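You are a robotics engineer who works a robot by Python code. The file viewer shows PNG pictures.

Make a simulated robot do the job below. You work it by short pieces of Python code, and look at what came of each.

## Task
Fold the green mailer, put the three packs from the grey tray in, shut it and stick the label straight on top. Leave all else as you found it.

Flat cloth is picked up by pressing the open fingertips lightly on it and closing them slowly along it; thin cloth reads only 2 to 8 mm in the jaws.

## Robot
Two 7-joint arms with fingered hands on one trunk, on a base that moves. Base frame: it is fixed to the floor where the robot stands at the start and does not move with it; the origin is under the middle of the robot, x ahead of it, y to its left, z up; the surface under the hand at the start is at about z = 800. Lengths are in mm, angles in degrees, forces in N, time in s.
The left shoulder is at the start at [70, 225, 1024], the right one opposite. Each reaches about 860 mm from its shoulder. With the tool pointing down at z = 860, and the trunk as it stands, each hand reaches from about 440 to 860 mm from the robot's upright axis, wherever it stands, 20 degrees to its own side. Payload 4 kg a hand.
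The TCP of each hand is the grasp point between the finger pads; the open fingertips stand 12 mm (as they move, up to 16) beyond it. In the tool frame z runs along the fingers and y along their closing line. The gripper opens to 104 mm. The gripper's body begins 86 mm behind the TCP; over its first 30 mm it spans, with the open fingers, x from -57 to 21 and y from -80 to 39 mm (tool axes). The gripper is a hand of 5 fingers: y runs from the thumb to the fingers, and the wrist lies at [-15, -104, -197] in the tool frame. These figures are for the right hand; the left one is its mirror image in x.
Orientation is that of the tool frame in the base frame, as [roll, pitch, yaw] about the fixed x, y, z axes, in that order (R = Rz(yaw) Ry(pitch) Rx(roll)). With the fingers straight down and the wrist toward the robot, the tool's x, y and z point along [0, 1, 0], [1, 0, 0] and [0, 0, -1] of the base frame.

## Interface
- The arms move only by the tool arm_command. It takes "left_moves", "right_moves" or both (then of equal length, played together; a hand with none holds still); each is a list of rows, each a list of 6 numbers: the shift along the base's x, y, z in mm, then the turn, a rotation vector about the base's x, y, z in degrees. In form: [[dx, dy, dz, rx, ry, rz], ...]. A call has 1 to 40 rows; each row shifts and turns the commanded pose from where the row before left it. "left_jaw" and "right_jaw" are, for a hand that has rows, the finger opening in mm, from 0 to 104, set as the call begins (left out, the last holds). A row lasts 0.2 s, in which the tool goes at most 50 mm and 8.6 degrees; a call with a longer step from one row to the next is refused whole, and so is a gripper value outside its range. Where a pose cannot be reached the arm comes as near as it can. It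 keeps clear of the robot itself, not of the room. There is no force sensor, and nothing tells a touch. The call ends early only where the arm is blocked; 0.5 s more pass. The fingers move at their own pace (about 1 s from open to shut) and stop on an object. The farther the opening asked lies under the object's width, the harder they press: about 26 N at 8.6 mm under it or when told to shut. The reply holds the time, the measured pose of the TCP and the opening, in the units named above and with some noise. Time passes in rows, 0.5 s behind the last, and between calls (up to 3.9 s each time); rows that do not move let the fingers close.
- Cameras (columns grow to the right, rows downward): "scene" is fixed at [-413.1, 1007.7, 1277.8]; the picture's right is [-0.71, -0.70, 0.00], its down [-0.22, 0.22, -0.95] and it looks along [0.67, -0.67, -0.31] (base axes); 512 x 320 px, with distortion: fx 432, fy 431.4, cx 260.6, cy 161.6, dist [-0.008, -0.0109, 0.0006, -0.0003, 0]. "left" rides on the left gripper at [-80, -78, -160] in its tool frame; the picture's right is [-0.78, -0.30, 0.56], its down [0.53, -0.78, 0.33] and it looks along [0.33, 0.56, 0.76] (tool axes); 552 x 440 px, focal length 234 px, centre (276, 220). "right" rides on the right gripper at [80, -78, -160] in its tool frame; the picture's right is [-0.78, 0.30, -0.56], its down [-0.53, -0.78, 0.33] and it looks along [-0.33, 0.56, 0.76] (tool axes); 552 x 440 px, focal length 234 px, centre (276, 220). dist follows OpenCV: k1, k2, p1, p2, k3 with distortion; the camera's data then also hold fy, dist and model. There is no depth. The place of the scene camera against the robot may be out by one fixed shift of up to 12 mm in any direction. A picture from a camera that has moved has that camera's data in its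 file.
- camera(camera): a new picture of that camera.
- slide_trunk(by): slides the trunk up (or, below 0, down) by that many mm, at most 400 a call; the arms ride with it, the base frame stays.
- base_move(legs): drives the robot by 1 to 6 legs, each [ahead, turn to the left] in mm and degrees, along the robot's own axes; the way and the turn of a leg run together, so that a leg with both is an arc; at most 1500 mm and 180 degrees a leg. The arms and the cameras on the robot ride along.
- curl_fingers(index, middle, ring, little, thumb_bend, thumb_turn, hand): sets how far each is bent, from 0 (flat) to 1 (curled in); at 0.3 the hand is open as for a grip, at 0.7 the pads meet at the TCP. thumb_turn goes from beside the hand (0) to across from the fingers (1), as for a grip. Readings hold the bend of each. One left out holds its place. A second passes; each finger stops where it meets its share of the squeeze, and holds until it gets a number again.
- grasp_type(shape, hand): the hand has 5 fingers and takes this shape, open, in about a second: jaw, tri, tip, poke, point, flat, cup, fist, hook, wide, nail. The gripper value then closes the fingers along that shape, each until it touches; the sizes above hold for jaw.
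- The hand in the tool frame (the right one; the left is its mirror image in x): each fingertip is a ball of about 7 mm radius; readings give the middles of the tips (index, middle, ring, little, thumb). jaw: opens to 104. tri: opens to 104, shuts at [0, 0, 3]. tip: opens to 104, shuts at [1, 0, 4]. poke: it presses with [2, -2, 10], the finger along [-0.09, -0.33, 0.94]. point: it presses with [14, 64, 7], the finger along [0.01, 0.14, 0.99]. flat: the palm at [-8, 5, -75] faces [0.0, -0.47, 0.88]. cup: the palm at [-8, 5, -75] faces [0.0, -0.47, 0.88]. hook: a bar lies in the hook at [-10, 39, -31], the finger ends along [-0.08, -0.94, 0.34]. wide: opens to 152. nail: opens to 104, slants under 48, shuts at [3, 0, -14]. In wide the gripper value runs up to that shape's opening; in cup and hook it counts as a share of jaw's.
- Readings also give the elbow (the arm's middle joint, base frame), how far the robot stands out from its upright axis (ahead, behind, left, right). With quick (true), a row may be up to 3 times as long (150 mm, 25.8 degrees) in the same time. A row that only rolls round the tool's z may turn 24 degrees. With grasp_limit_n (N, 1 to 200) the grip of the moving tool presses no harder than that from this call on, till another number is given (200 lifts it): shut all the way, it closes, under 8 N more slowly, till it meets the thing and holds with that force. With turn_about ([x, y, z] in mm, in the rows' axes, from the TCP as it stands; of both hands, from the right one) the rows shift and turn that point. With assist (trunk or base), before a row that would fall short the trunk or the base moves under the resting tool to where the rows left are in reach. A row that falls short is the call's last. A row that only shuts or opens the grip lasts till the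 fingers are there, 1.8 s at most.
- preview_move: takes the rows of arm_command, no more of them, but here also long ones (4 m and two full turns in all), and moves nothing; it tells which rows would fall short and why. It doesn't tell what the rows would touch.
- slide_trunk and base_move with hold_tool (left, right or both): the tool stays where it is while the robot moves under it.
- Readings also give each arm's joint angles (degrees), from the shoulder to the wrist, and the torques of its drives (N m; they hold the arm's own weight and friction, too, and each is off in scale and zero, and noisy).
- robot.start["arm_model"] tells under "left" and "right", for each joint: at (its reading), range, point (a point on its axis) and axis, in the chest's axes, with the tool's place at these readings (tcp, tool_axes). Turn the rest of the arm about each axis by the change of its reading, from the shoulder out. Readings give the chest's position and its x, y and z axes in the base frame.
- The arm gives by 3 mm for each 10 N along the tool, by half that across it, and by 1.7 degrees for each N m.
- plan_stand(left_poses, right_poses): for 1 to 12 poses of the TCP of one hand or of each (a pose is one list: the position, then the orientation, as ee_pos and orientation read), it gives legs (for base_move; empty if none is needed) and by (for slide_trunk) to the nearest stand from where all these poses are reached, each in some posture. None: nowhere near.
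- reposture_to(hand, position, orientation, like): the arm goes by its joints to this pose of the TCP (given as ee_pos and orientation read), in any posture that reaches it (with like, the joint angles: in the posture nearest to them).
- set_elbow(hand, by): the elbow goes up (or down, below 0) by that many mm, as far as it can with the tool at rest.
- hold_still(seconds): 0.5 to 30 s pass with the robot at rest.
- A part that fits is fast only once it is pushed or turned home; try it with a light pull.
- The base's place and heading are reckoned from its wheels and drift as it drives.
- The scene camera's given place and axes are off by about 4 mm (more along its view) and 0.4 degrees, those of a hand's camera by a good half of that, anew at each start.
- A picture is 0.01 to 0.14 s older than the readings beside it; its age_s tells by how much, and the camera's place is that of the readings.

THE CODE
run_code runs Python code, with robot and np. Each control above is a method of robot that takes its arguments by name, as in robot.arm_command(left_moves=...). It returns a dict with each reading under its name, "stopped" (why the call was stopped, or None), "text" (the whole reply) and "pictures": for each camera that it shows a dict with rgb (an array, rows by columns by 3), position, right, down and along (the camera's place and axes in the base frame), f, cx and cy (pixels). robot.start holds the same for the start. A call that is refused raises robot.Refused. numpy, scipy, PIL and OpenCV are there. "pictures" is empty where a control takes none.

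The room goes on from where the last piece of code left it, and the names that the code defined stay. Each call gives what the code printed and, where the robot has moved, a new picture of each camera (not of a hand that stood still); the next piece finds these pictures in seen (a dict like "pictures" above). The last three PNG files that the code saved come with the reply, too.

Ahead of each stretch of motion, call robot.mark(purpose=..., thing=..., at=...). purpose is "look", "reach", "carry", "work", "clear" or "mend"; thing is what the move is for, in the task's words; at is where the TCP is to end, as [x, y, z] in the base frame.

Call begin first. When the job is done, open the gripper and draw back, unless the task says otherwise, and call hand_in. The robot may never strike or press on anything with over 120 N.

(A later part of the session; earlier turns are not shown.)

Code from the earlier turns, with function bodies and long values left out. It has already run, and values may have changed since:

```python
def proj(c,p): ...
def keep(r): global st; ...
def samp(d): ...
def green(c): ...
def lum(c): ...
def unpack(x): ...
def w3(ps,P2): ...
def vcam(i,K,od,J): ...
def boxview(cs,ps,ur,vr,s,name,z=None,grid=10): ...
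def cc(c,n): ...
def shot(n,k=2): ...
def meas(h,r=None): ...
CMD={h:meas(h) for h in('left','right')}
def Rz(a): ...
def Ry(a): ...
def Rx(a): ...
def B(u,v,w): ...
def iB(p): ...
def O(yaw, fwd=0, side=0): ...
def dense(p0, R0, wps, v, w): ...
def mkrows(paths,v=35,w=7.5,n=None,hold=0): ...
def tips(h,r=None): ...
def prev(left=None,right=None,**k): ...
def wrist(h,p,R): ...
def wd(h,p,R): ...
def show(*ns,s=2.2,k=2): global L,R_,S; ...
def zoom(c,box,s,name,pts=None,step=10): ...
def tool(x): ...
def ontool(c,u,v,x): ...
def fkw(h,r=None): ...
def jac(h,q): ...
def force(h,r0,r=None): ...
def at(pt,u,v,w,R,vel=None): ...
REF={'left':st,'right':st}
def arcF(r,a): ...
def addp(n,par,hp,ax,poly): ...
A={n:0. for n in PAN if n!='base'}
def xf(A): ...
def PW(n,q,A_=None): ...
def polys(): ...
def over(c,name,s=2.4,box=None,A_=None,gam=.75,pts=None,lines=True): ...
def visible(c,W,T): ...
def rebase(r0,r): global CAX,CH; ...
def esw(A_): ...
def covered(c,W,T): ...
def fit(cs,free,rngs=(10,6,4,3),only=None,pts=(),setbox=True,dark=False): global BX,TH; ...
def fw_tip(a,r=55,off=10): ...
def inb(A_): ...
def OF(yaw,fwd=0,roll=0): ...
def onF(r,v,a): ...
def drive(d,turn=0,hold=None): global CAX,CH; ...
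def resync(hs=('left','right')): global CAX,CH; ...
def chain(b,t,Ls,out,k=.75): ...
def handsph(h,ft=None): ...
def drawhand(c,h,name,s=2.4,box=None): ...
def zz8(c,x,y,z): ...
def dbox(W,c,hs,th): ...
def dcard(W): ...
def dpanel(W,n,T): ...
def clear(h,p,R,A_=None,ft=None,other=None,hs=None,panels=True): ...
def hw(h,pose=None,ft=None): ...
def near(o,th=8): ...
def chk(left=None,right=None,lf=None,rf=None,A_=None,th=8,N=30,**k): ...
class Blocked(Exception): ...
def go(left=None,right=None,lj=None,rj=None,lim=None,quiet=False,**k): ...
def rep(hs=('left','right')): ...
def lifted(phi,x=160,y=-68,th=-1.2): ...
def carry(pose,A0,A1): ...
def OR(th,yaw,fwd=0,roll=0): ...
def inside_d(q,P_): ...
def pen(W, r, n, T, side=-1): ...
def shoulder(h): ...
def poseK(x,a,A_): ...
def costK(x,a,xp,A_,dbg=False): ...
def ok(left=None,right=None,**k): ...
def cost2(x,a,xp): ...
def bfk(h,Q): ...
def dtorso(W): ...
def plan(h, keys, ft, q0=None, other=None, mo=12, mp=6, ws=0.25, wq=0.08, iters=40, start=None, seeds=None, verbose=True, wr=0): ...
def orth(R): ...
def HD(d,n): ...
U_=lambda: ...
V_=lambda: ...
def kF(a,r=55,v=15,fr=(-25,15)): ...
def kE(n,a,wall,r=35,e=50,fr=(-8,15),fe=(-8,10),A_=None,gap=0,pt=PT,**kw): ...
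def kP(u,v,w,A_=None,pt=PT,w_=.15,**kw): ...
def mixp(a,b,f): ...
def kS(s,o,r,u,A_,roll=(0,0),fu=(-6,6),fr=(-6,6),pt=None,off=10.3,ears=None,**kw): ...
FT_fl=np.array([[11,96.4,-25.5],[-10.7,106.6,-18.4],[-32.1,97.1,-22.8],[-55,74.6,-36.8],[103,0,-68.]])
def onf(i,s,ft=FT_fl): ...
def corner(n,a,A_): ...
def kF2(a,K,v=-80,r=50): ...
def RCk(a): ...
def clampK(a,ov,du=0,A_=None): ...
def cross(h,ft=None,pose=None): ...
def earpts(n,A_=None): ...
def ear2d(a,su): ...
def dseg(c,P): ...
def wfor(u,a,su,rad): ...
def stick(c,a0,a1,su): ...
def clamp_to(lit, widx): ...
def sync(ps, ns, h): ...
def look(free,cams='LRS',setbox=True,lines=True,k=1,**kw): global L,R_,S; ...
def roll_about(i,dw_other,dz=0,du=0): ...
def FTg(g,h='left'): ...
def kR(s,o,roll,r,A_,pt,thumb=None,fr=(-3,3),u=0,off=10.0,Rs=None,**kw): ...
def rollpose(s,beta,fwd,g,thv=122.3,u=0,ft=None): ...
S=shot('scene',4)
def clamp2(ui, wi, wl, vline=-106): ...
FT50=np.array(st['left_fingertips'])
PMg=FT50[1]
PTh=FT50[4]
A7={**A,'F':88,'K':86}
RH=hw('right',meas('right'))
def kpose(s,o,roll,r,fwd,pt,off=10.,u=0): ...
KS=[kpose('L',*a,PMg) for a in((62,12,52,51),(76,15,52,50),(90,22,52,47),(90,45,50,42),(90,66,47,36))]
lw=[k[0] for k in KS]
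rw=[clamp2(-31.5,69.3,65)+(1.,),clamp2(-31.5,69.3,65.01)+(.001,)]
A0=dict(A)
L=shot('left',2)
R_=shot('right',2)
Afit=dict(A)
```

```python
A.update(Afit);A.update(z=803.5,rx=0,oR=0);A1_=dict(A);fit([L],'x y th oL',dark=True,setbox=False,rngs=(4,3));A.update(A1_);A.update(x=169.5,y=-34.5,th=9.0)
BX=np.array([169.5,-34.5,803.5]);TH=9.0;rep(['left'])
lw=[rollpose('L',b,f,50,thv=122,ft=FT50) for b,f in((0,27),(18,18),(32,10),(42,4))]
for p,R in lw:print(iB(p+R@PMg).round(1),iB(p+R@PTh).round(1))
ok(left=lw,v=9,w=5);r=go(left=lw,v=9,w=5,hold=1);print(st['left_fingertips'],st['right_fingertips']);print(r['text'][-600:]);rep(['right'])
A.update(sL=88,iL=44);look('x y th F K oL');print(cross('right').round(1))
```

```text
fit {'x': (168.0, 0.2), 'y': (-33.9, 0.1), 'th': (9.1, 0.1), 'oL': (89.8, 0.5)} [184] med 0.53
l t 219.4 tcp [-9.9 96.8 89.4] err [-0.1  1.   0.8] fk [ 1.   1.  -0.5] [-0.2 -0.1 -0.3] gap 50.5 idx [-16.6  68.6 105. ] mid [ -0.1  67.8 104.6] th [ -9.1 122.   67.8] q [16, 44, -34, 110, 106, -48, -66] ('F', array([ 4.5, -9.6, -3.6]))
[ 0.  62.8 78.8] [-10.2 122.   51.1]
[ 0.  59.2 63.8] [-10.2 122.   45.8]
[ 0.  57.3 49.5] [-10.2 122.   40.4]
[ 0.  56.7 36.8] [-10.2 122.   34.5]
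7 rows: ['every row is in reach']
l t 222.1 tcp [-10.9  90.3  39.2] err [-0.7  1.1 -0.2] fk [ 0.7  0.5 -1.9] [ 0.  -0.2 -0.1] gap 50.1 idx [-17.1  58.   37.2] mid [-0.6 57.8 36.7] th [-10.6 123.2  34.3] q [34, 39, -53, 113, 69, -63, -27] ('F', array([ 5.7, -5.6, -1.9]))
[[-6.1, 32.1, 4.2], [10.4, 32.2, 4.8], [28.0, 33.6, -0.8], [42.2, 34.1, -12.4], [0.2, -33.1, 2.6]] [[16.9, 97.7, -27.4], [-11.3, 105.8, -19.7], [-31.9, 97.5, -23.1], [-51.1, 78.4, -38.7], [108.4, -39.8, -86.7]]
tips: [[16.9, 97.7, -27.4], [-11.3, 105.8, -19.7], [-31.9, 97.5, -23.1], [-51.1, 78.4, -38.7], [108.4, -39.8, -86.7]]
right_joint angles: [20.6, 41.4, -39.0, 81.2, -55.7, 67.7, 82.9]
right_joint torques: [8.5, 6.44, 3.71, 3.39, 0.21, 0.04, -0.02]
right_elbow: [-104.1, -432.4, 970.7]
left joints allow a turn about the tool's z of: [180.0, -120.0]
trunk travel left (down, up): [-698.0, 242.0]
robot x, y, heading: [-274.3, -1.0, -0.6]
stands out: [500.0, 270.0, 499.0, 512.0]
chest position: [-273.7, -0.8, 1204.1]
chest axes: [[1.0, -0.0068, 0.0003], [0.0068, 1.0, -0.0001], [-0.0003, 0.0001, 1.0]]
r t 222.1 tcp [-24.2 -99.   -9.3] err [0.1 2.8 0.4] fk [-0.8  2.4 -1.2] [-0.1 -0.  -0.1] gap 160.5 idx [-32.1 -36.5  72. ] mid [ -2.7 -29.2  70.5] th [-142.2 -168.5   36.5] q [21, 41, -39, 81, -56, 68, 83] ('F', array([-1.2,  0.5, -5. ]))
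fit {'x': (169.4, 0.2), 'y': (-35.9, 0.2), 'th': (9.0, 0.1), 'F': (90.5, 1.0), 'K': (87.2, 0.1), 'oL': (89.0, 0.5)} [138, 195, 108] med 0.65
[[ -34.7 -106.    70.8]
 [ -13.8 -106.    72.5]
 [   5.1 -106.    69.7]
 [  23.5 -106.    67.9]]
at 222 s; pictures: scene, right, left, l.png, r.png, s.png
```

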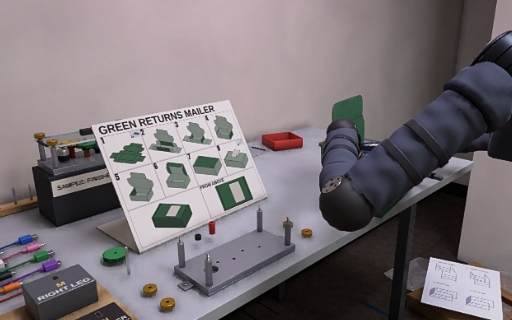

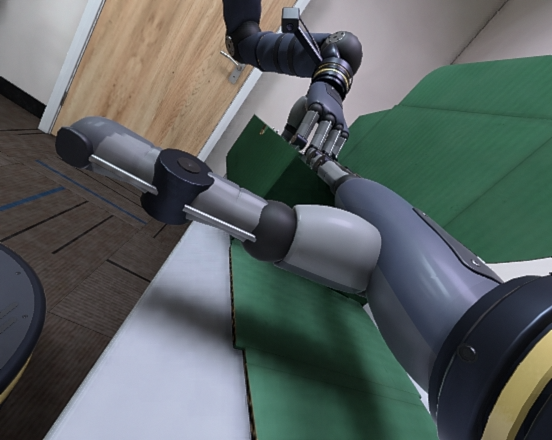

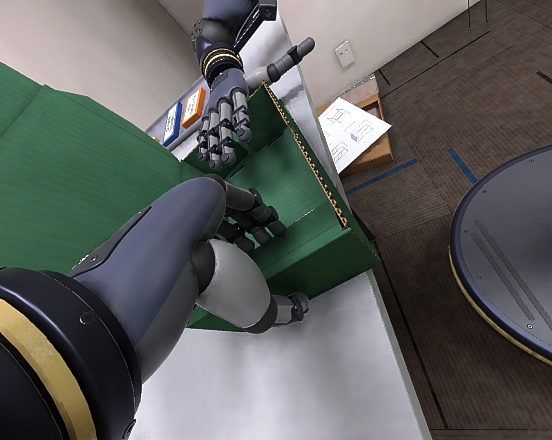

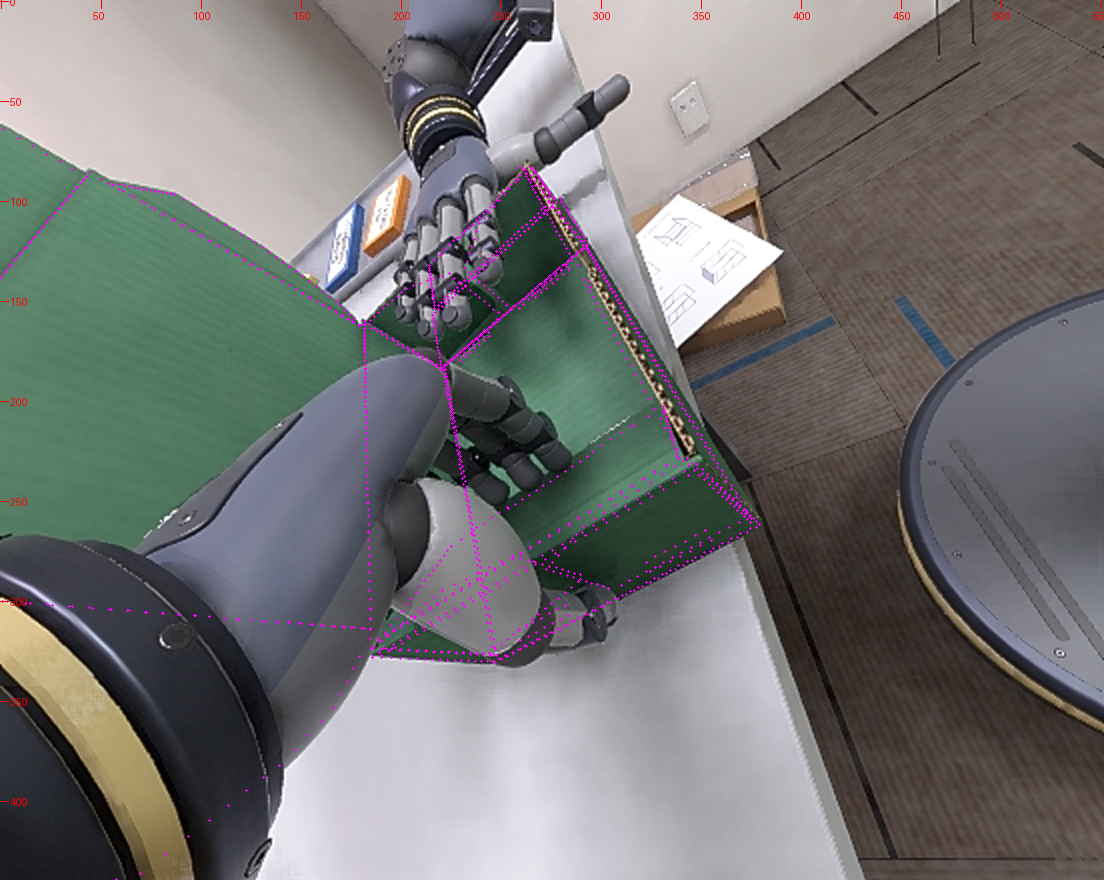

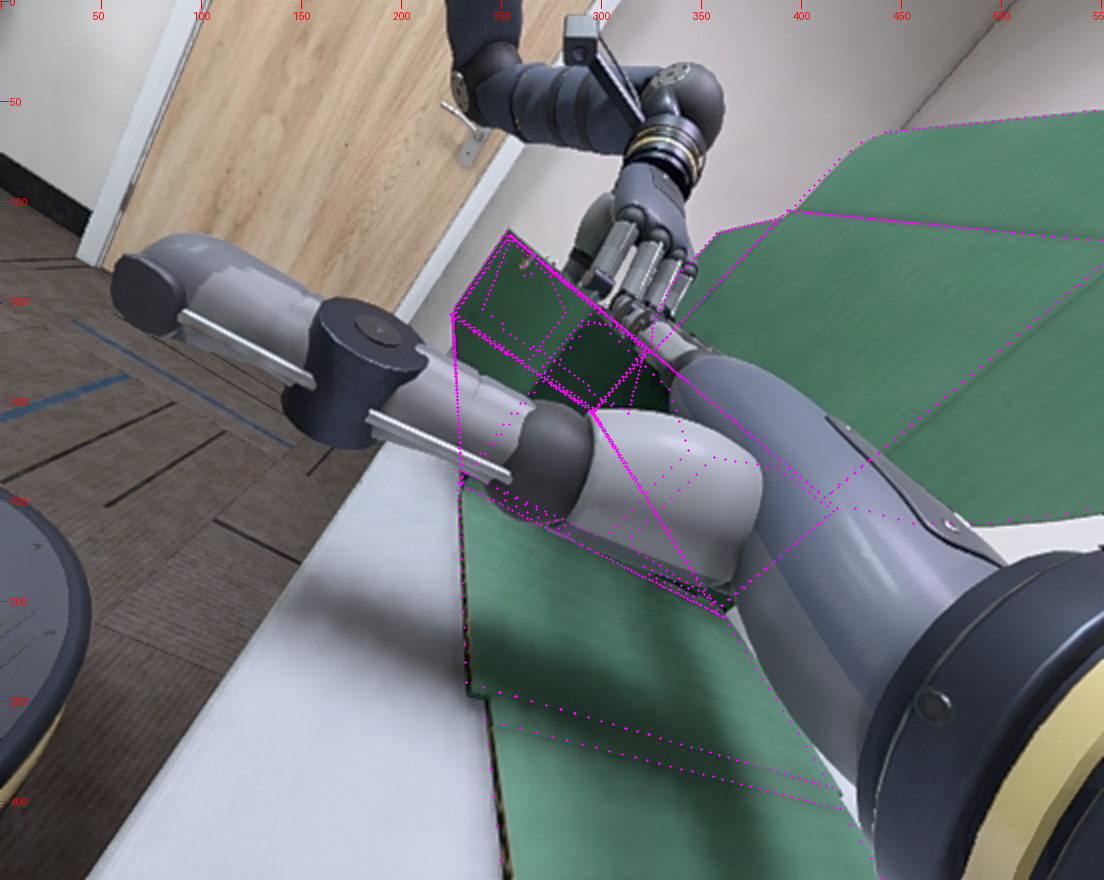

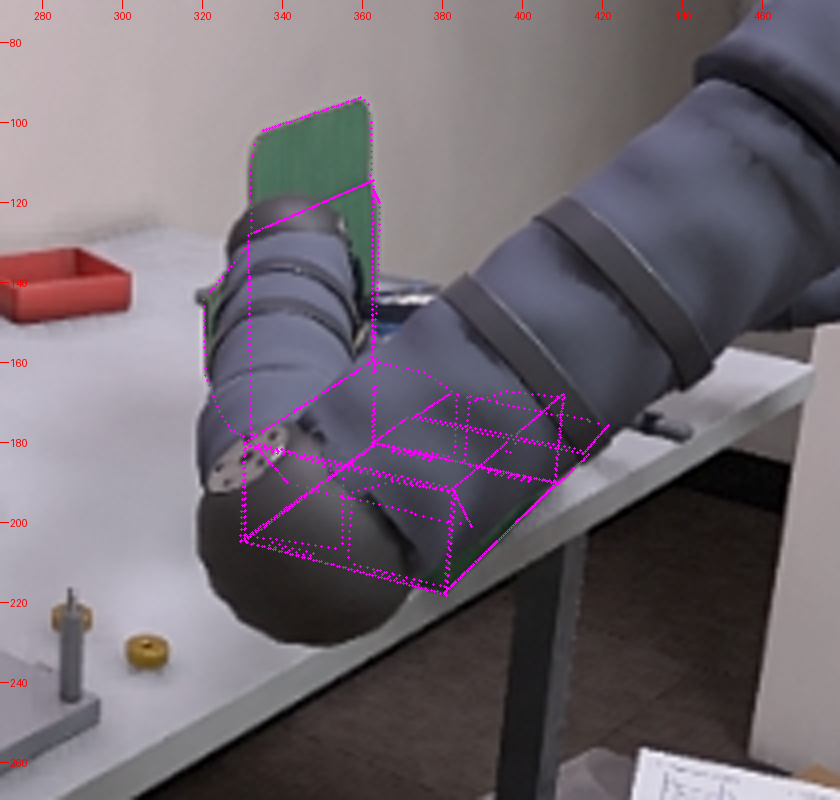

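```python
BX=np.array([169.0,-34.8,803.5]);TH=9.0
for g,w,f in((36,35.5,2),(22,32.5,1)):
    r=go(left=[(B(-10.3,122.5-8-g/2,w),O(0,f))],lj=g,n=1);print([l for l in r['text'].split('\n') if not any(k in l for k in('left','right','chest','robot','stands','trunk'))])
r=go(left=[(B(-10.3,110,32),O(0,0))],lj=0,lim=16,n=1,hold=2);print(r['text']);rep(['right'])
A.update(sL=88,iL=90);look('x y th F K oL');print(cross('right').round(1))
```

```text
l t 222.8 tcp [-10.4  96.9  36.1] err [-0.1  0.4  0.6] fk [ 1.1  0.4 -2.1] [-0.2 -0.1 -0.1] gap 45.4 idx [-16.5  64.7  33.1] mid [-0.  64.5 32.6] th [ -9.7 123.9  32.1] q [35, 40, -54, 113, 68, -64, -27] ('F', array([ 5.3, -5.4, -2.1]))
['time_s: 222.8']
l t 223.6 tcp [ -8.8 102.3  31.7] err [ 1.7 -0.9 -0.8] fk [ 0.9  0.2 -2.8] [ 0.1  0.2 -0.1] gap 38.7 idx [-14.9  73.8  27.8] mid [ 1.6 74.1 28. ] th [ -8.7 123.8  29.2] q [35, 40, -54, 113, 68, -65, -27] ('F', array([ 5.4, -4.2, -1.4]))
['time_s: 223.6']
l t 224.9 tcp [ -9.  109.   29.7] err [ 1.5 -0.7 -2.3] fk [ 1.7  1.1 -2.8] [-0.1  0.1 -0.1] gap 26.0 idx [-15.4  89.3  25.6] mid [ 1.7 87.9 26.7] th [ -9.6 123.3  27.6] q [35, 41, -54, 113, 68, -65, -27] ('F', array([ 5.5, -5.4,  0.9]))
time_s: 224.9
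left_ee_pos: [143.1, 71.5, 833.2]
left_orientation: [179.9, 0.1, 8.9]
left_finger_gap: 26.0
left_shape: jaw
left_bend: [0.6, 0.6, 0.59, 0.63, 0.62, 1.0]
left_fingertips: [[-6.4, 19.7, 4.1], [10.7, 21.1, 3.0], [27.5, 21.9, -0.5], [43.4, 19.3, -12.5], [-0.7, -14.3, 2.1]]
left_joint angles: [34.9, 41.0, -54.1, 112.9, 68.3, -65.0, -27.2]
left_joint torques: [11.83, 2.99, 5.23, 3.63, 0.37, 0.66, -0.12]
left_elbow: [-40.9, 427.1, 997.4]
right_ee_pos: [159.2, -138.0, 794.8]
right_orientation: [142.6, -0.6, -178.4]
right_finger_gap: 163.6
right_shape: fingers
right_bend: [0.0, 0.0, 0.0, 0.0, 0.14, 0.05]
right_fingertips: [[10.3, 97.0, -26.1], [-11.3, 105.8, -19.7], [-31.9, 97.5, -23.1], [-52.2, 81.0, -42.4], [108.4, -39.8, -86.7]]
right_joint angles: [20.5, 41.4, -39.0, 81.2, -55.8, 67.7, 82.8]
right_joint torques: [9.39, 5.42, 4.52, 3.82, 0.71, 0.01, -0.1]
right_elbow: [-101.2, -434.2, 970.0]
left joints allow a turn about the tool's z of: [180.0, -130.0]
trunk travel left (down, up): [-698.0, 242.0]
robot x, y, heading: [-274.3, -1.0, -0.6]
stands out: [500.0, 270.0, 506.0, 512.0]
chest position: [-273.5, -0.9, 1204.0]
chest axes: [[1.0, -0.0068, 0.0001], [0.0068, 1.0, 0.0], [-0.0001, 0.0, 1.0]]
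r t 224.9 tcp [ -25.8 -100.4   -8.7] err [-1.8  0.9  1. ] fk [-1.4  2.3 -2.2] [-0.1 -0.   0. ] gap 163.6 idx [-27.3 -38.5  71.1] mid [ -4.5 -30.5  71.1] th [-143.7 -170.1   37.1] q [20, 41, -39, 81, -56, 68, 83] ('F', array([-0.6,  1.7, -3. ]))
fit {'x': (169.4, 0.2), 'y': (-29.5, 0.2), 'th': (9.4, 0.1), 'F': (92.3, 0.8), 'K': (87.2, 0.1), 'oL': (88.4, 0.6)} [121, 175, 114] med 0.53
[[ -36.5 -106.    71.1]
 [ -16.6 -106.    72.9]
 [   2.5 -106.    70.1]
 [  22.1 -106.    71.2]]
at 226 s; pictures: scene, right, left, l.png, r.png, s.png
```

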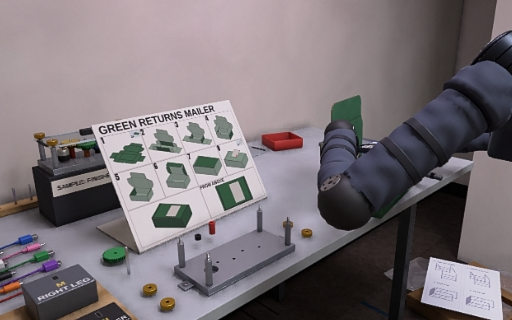

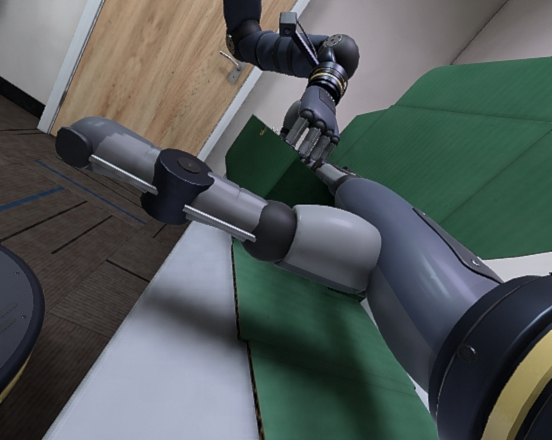

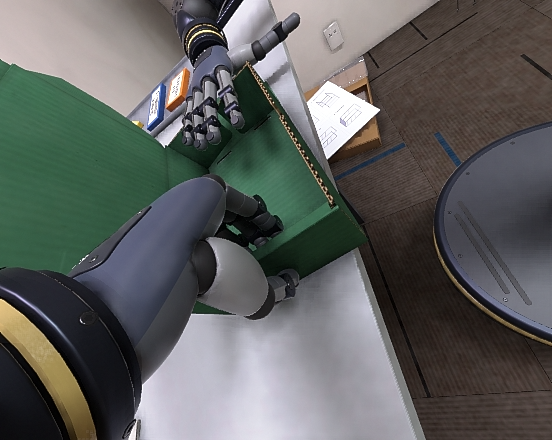

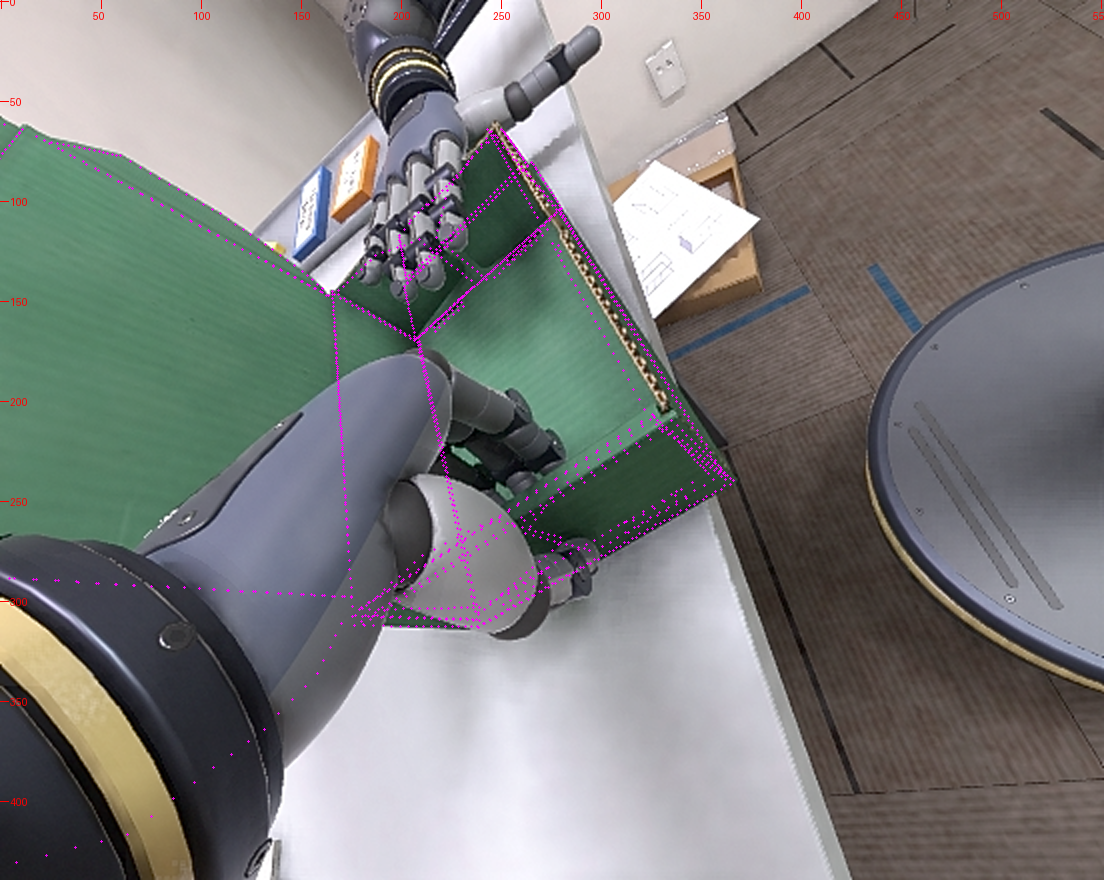

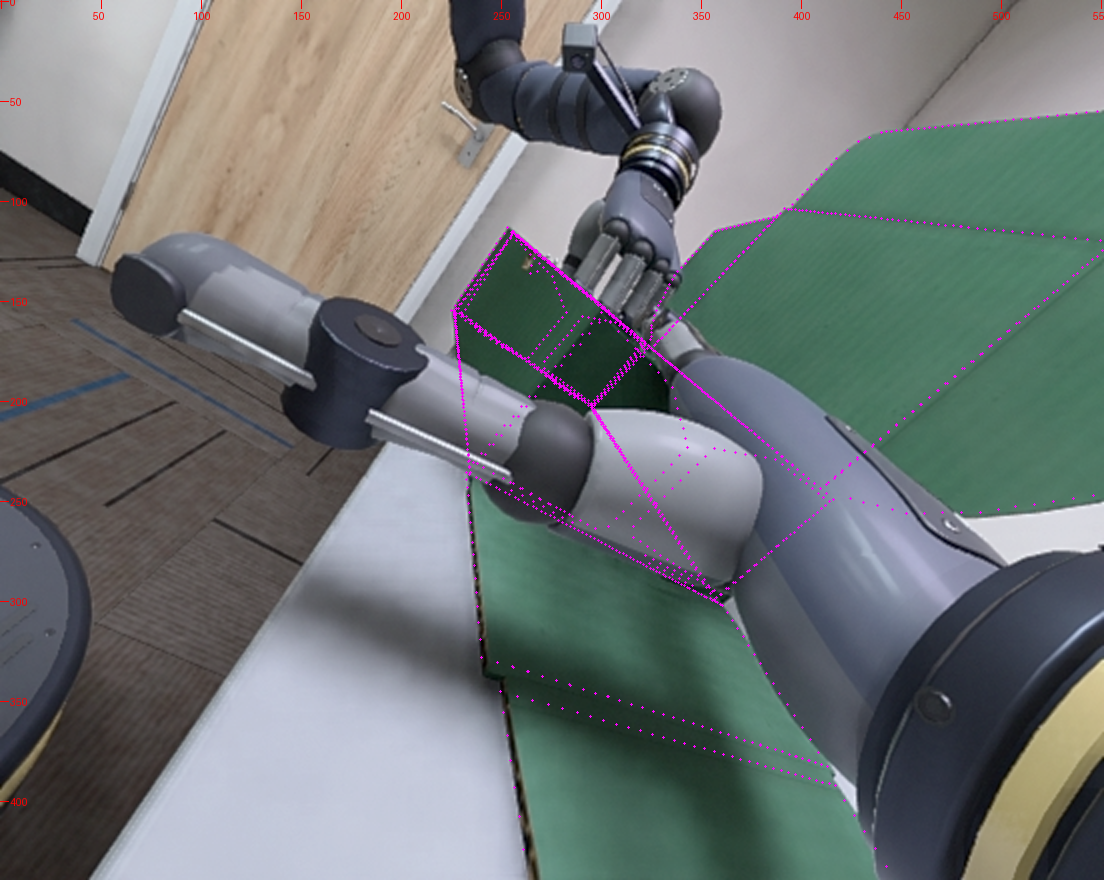

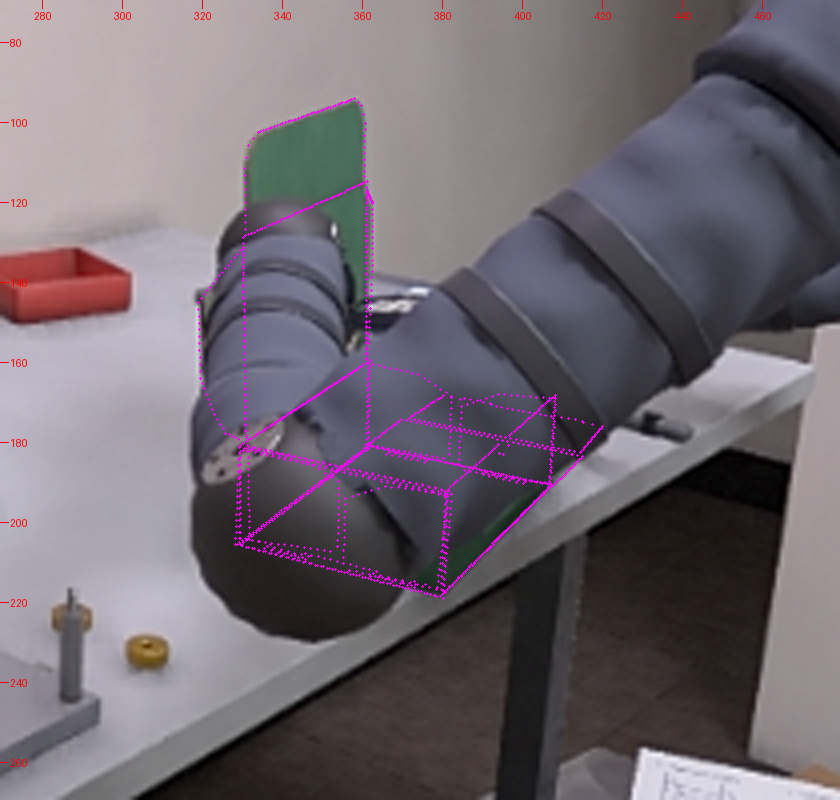

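```python
L=shot('left',4);over(L,'l.png',s=7,box=(230,160,380,310),lines=False,gam=.55)
A.update(sL=88,iL=76);over(L,'r.png',s=7,box=(230,160,380,310),gam=.55);print(iB(tips('left')).round(1))
```

```text
[[-16.   84.3  25.6]
 [  1.1  82.7  26.7]
 [ 17.9  81.8  30.2]
 [ 33.8  84.2  42.2]
 [-10.  118.2  27.6]]
at 226 s; pictures: l.png, r.png
```

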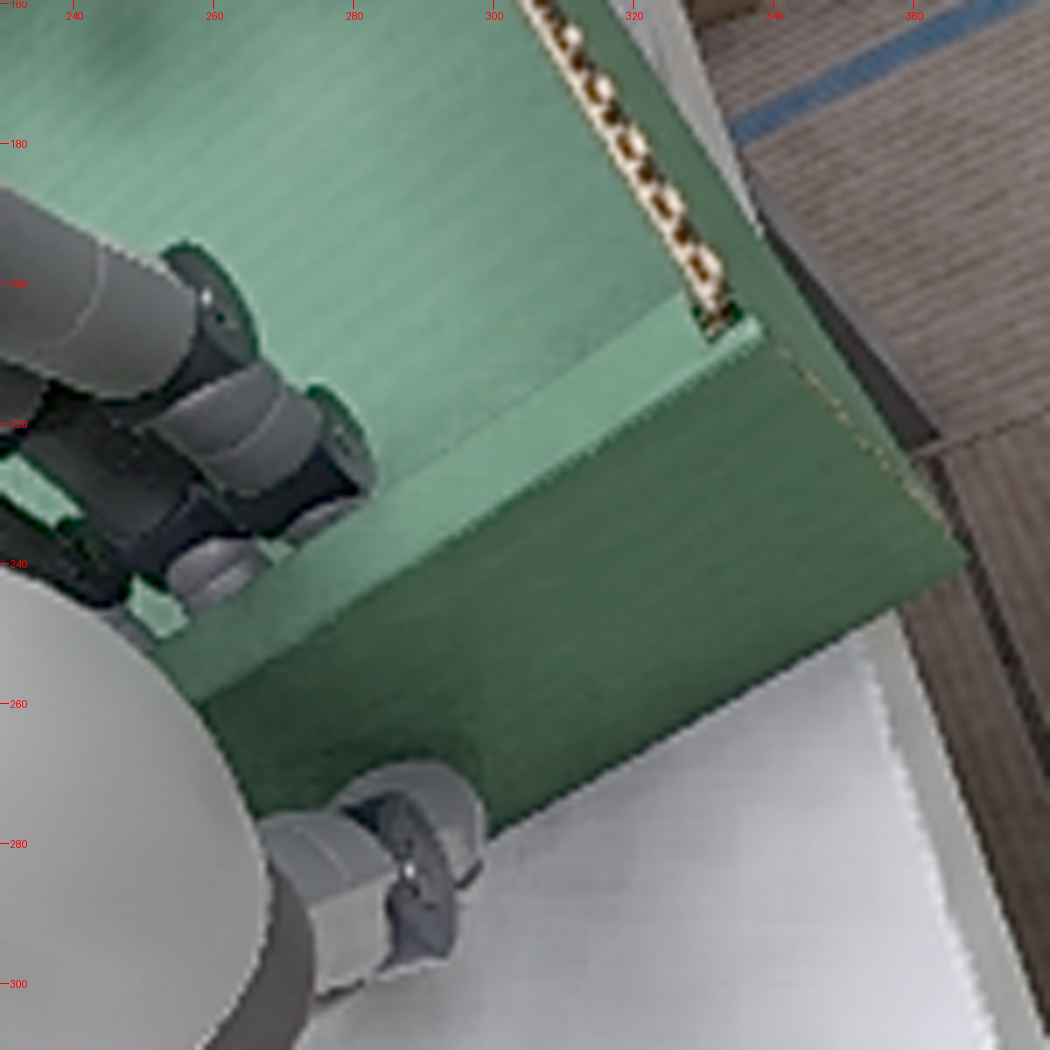

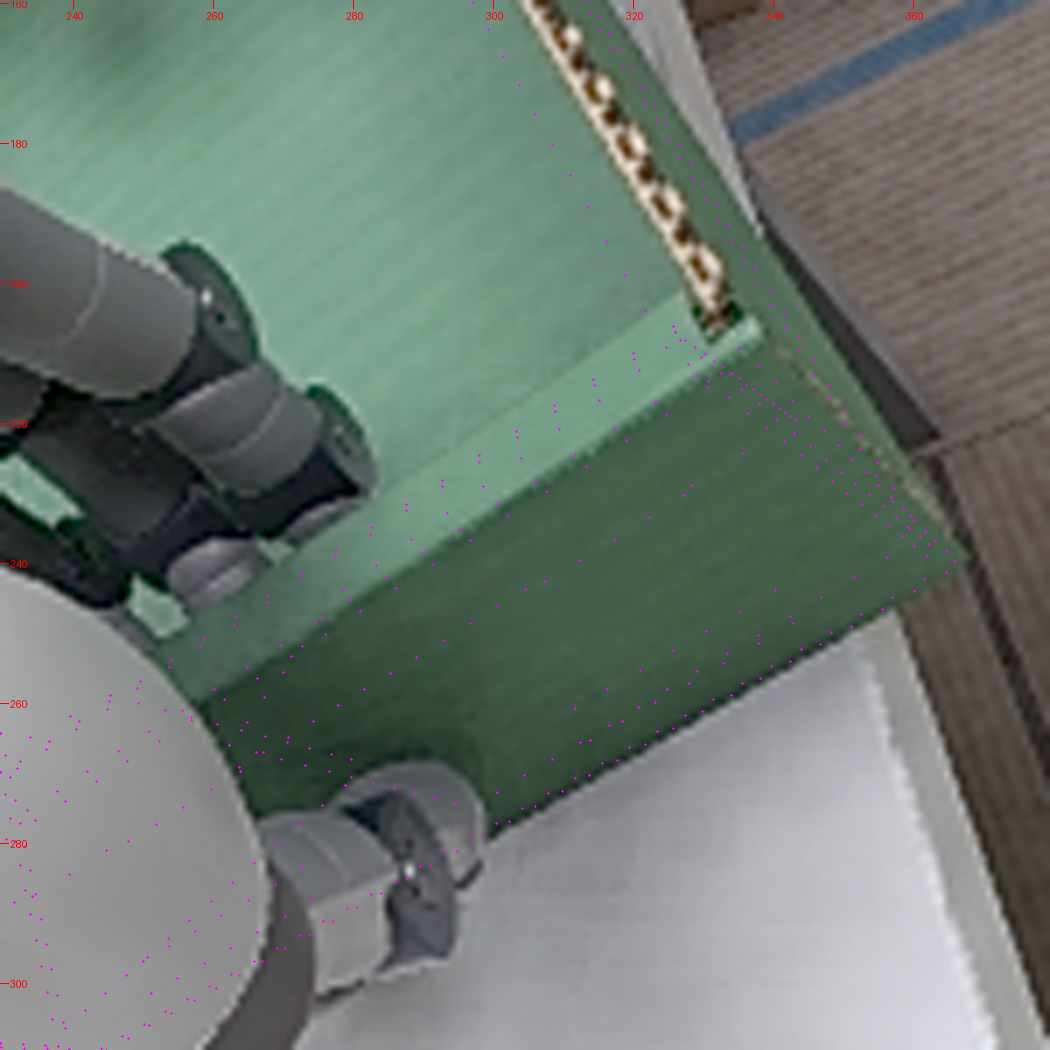

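```python
A.update(y=-34.0,th=9.1,x=169);BX=np.array([169.0,-34.0,803.5]);TH=9.1
p,R=CMD['left']
r=go(left=[(p+[0,0,1.5],R)],lj=0,lim=45,n=1,hold=5);print(st['left_fingertips'],st['left_finger_gap']);print([l for l in r['text'].split('\n') if not any(k in l for k in('left','right','chest','robot','stands','trunk'))]);print([k for k in r if k not in robot.start])
L=shot('left',3);over(L,'l.png',s=7,box=(230,160,380,310),lines=False,gam=.55)
```

```text
l t 227.3 tcp [ -8.7 107.7  32.6] err [ 1.8 -1.2 -0.9] fk [ 1.8 -0.1 -3.1] [-0.3  0.1 -0.2] gap 13.2 idx [-14.8  94.8  29.5] mid [ 2.3 95.4 30.8] th [ -8.7 112.9  33. ] q [35, 41, -54, 113, 68, -65, -27] ('F', array([ 5.6, -6. ,  1.1]))
[[-6.1, 12.9, 3.2], [11.0, 12.3, 1.8], [27.3, 13.7, -0.9], [43.2, 13.7, -11.6], [-0.1, -5.2, -0.4]] 13.2
['time_s: 227.3']
["left joints allow a turn about the tool's z of"]
at 228 s; pictures: scene, left, l.png
```

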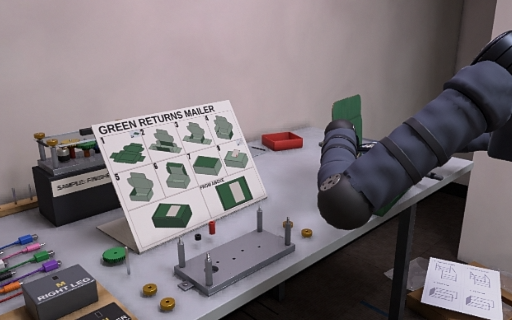

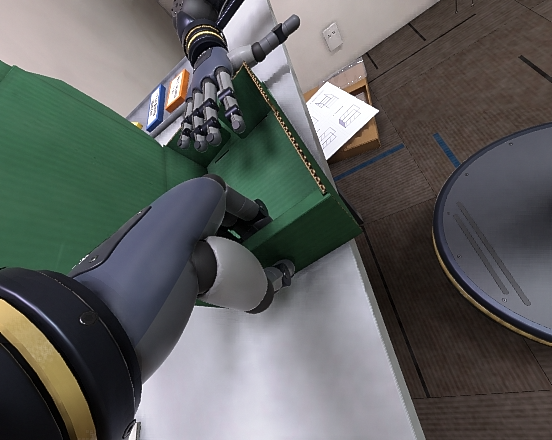

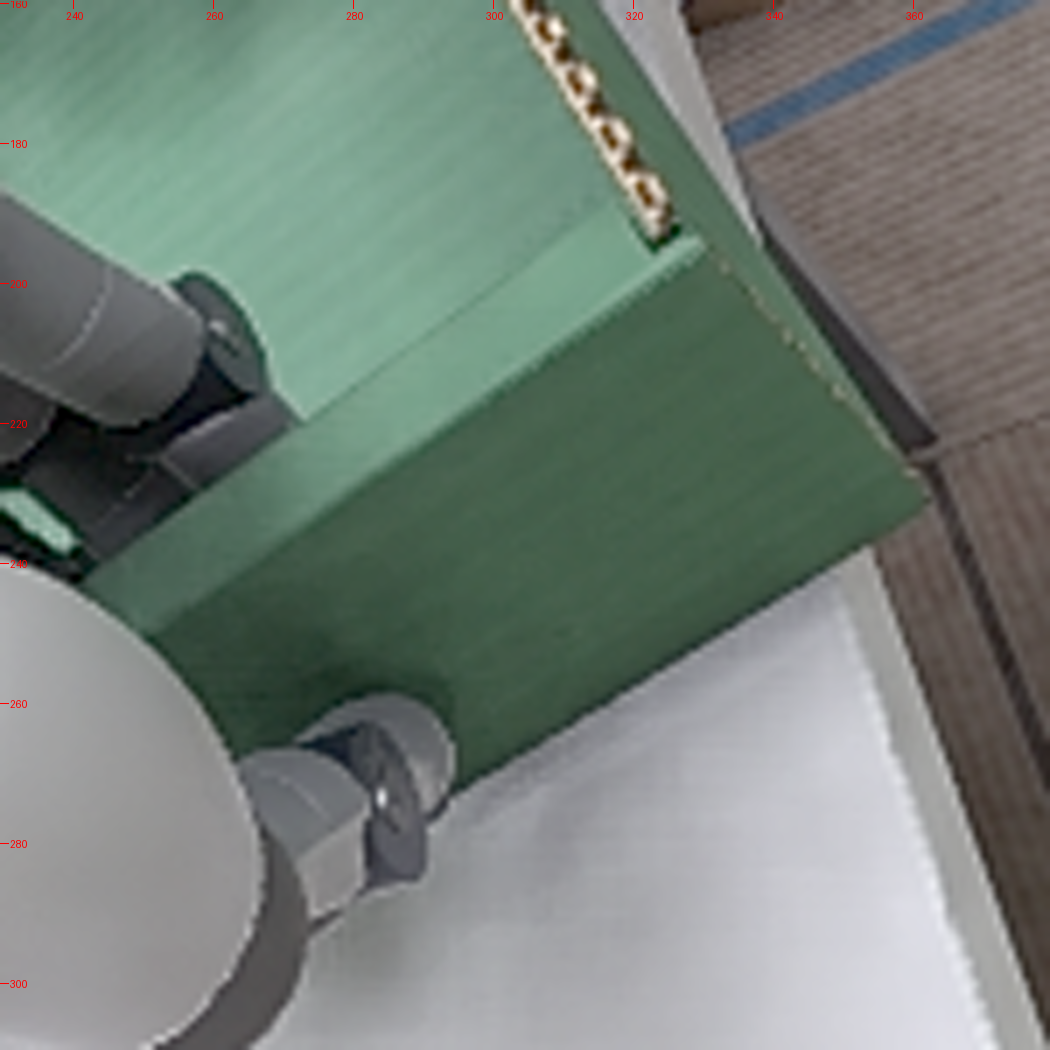

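```python
p,R=CMD['left'];REF['left']=st
r=go(left=[(p+[0,0,-9],R)],n=3,hold=2);print(st['left_fingertips'],st['left_finger_gap']);print([l for l in r['text'].split('\n') if not any(k in l for k in('left','right','chest','robot','stands','trunk'))])
L=shot('left',3);over(L,'l.png',s=7,box=(230,160,380,310),lines=False,gam=.55)
R_=shot('right',2);fit([L,R_],'x y th F K oL',dark=True,setbox=False);over(L,'r.png',s=2)
```

```text
l t 230.6 tcp [ -9.1 107.9  28.8] err [ 1.3 -1.1  4.3] fk [ 1.9 -0.7  2. ] [-0.5 -0.2 -0.3] gap 12.5 idx [-16.1  95.1  26.2] mid [ 1.9 95.7 27.5] th [ -9.5 113.4  27.8] q [35, 41, -54, 112, 68, -64, -28] ('F', array([ 0.1,  0.5, -8.9]))
[[-6.9, 12.8, 2.7], [11.1, 12.1, 1.4], [27.1, 13.0, -2.3], [43.5, 12.4, -12.3], [-0.4, -5.5, 1.0]] 12.5
['time_s: 230.6']
fit {'x': (171.8, 0.2), 'y': (-38.7, 0.2), 'th': (10.1, 0.1), 'F': (91.5, 1.0), 'K': (86.0, 0.1), 'oL': (89.2, 0.7)} [119, 183] med 0.66
at 231 s; pictures: scene, right, left, l.png, r.png
```

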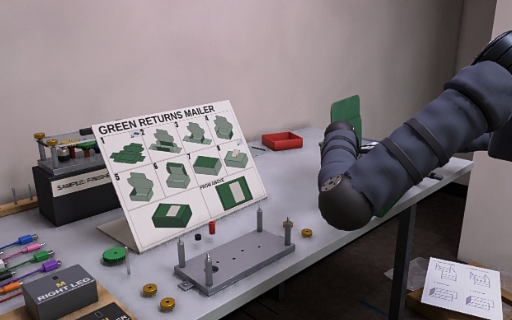

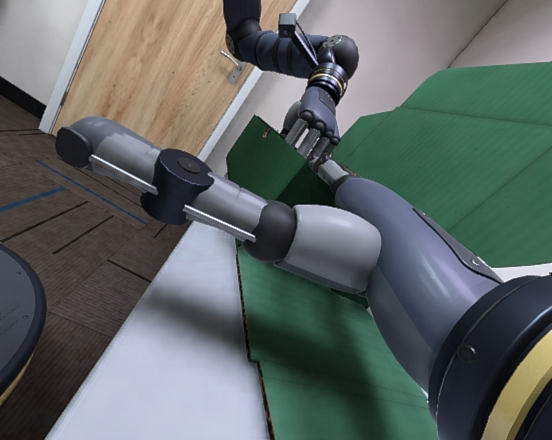

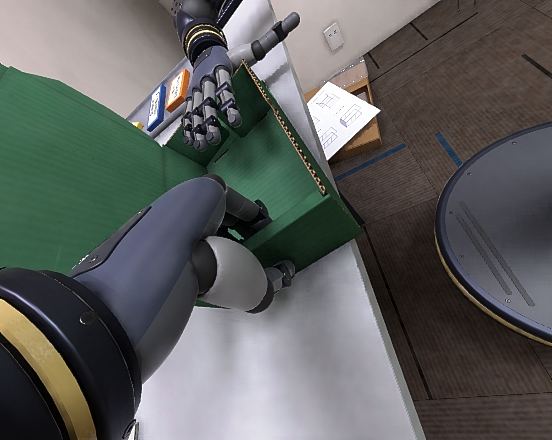

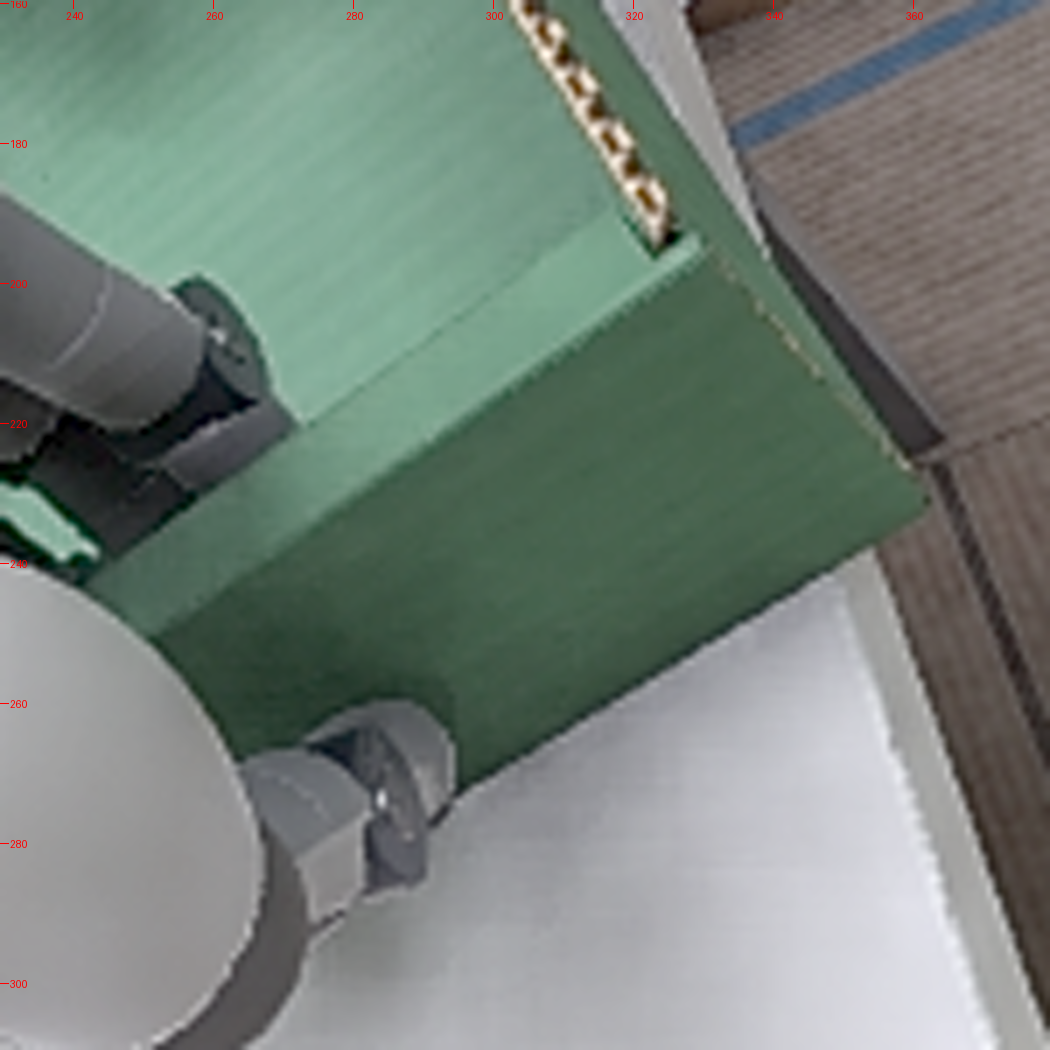

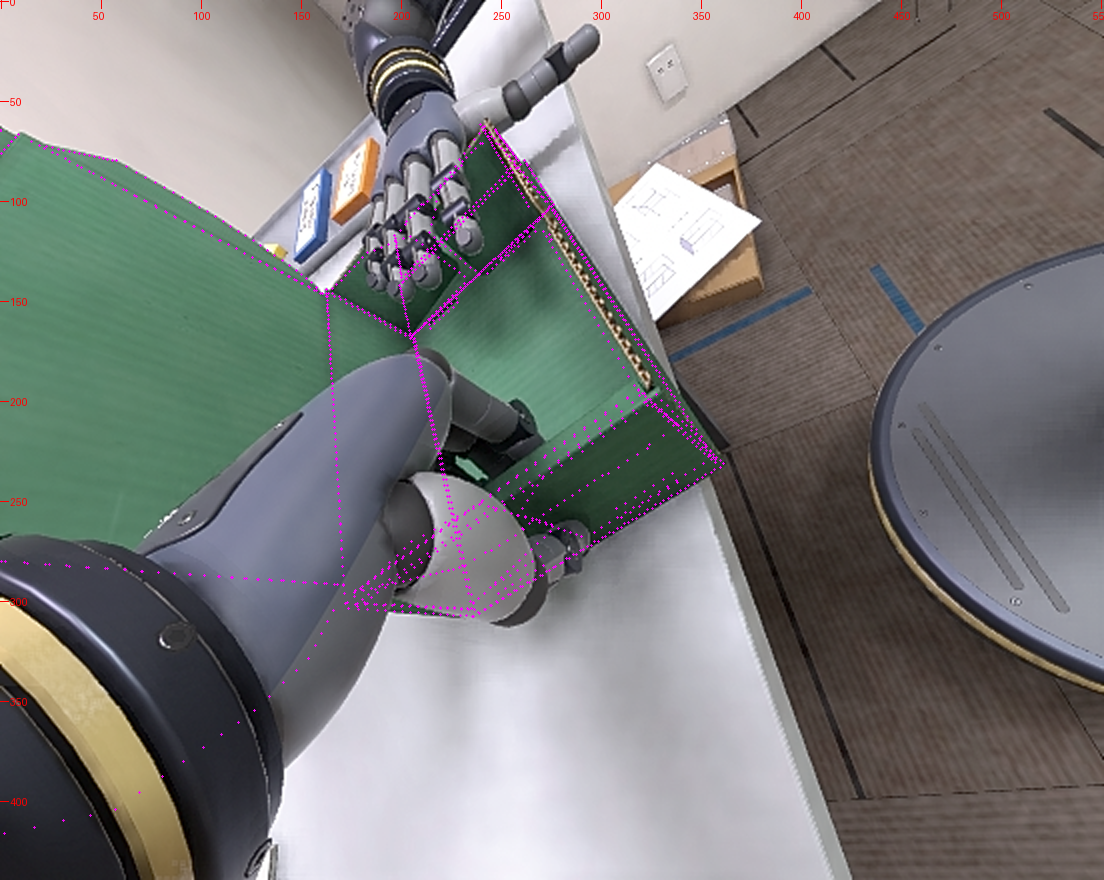

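```python
BX=np.array([A['x'],A['y'],803.5]);TH=A['th']
p,R=CMD['right'];rw=[(p+[0,0,25],R,12),(p+[0,0,125]-V_()*15,HD((.1,1,-.2),(0,-.2,-1)))]
ok(right=rw);robot.mark(purpose='clear',thing='right ears of the green mailer',at=rw[-1][0].round().tolist())
REF.pop('right',None);go(right=rw)
A.update(iL=90,sL=90,F=88,K=86);look('x y th F K eFR eKR',cams='LR',k=3)
c=proj(R_,B(0,105,30)[None])[0].astype(int);over(R_,'s.png',s=7,box=(c[0]-75,c[1]-60,c[0]+75,c[1]+60),lines=False,gam=.5)
```

```text
5 rows: ['every row is in reach']
r t 232.9 tcp [ -30.3 -109.   114. ] err [-2.6  2.4 -1.3] fk [-2.1  2.7 -3. ] [ 0.1 -0.1 -0.5] gap 163.0 idx [-36.2 -33.9 181.5] mid [-11.7 -26.1 181. ] th [-147.2 -172.9  169.8] q [31, 52, -38, 101, -61, 67, 106] 
fit {'x': (172.3, 0.2), 'y': (-39.8, 0.2), 'th': (10.3, 0.1), 'F': (93.0, 1.1), 'K': (85.8, 0.1), 'eFR': (94.6, 1.9), 'eKR': (80.6, 1.6)} [140, 181] med 0.66
at 233 s; pictures: scene, right, l.png, r.png, s.png
```

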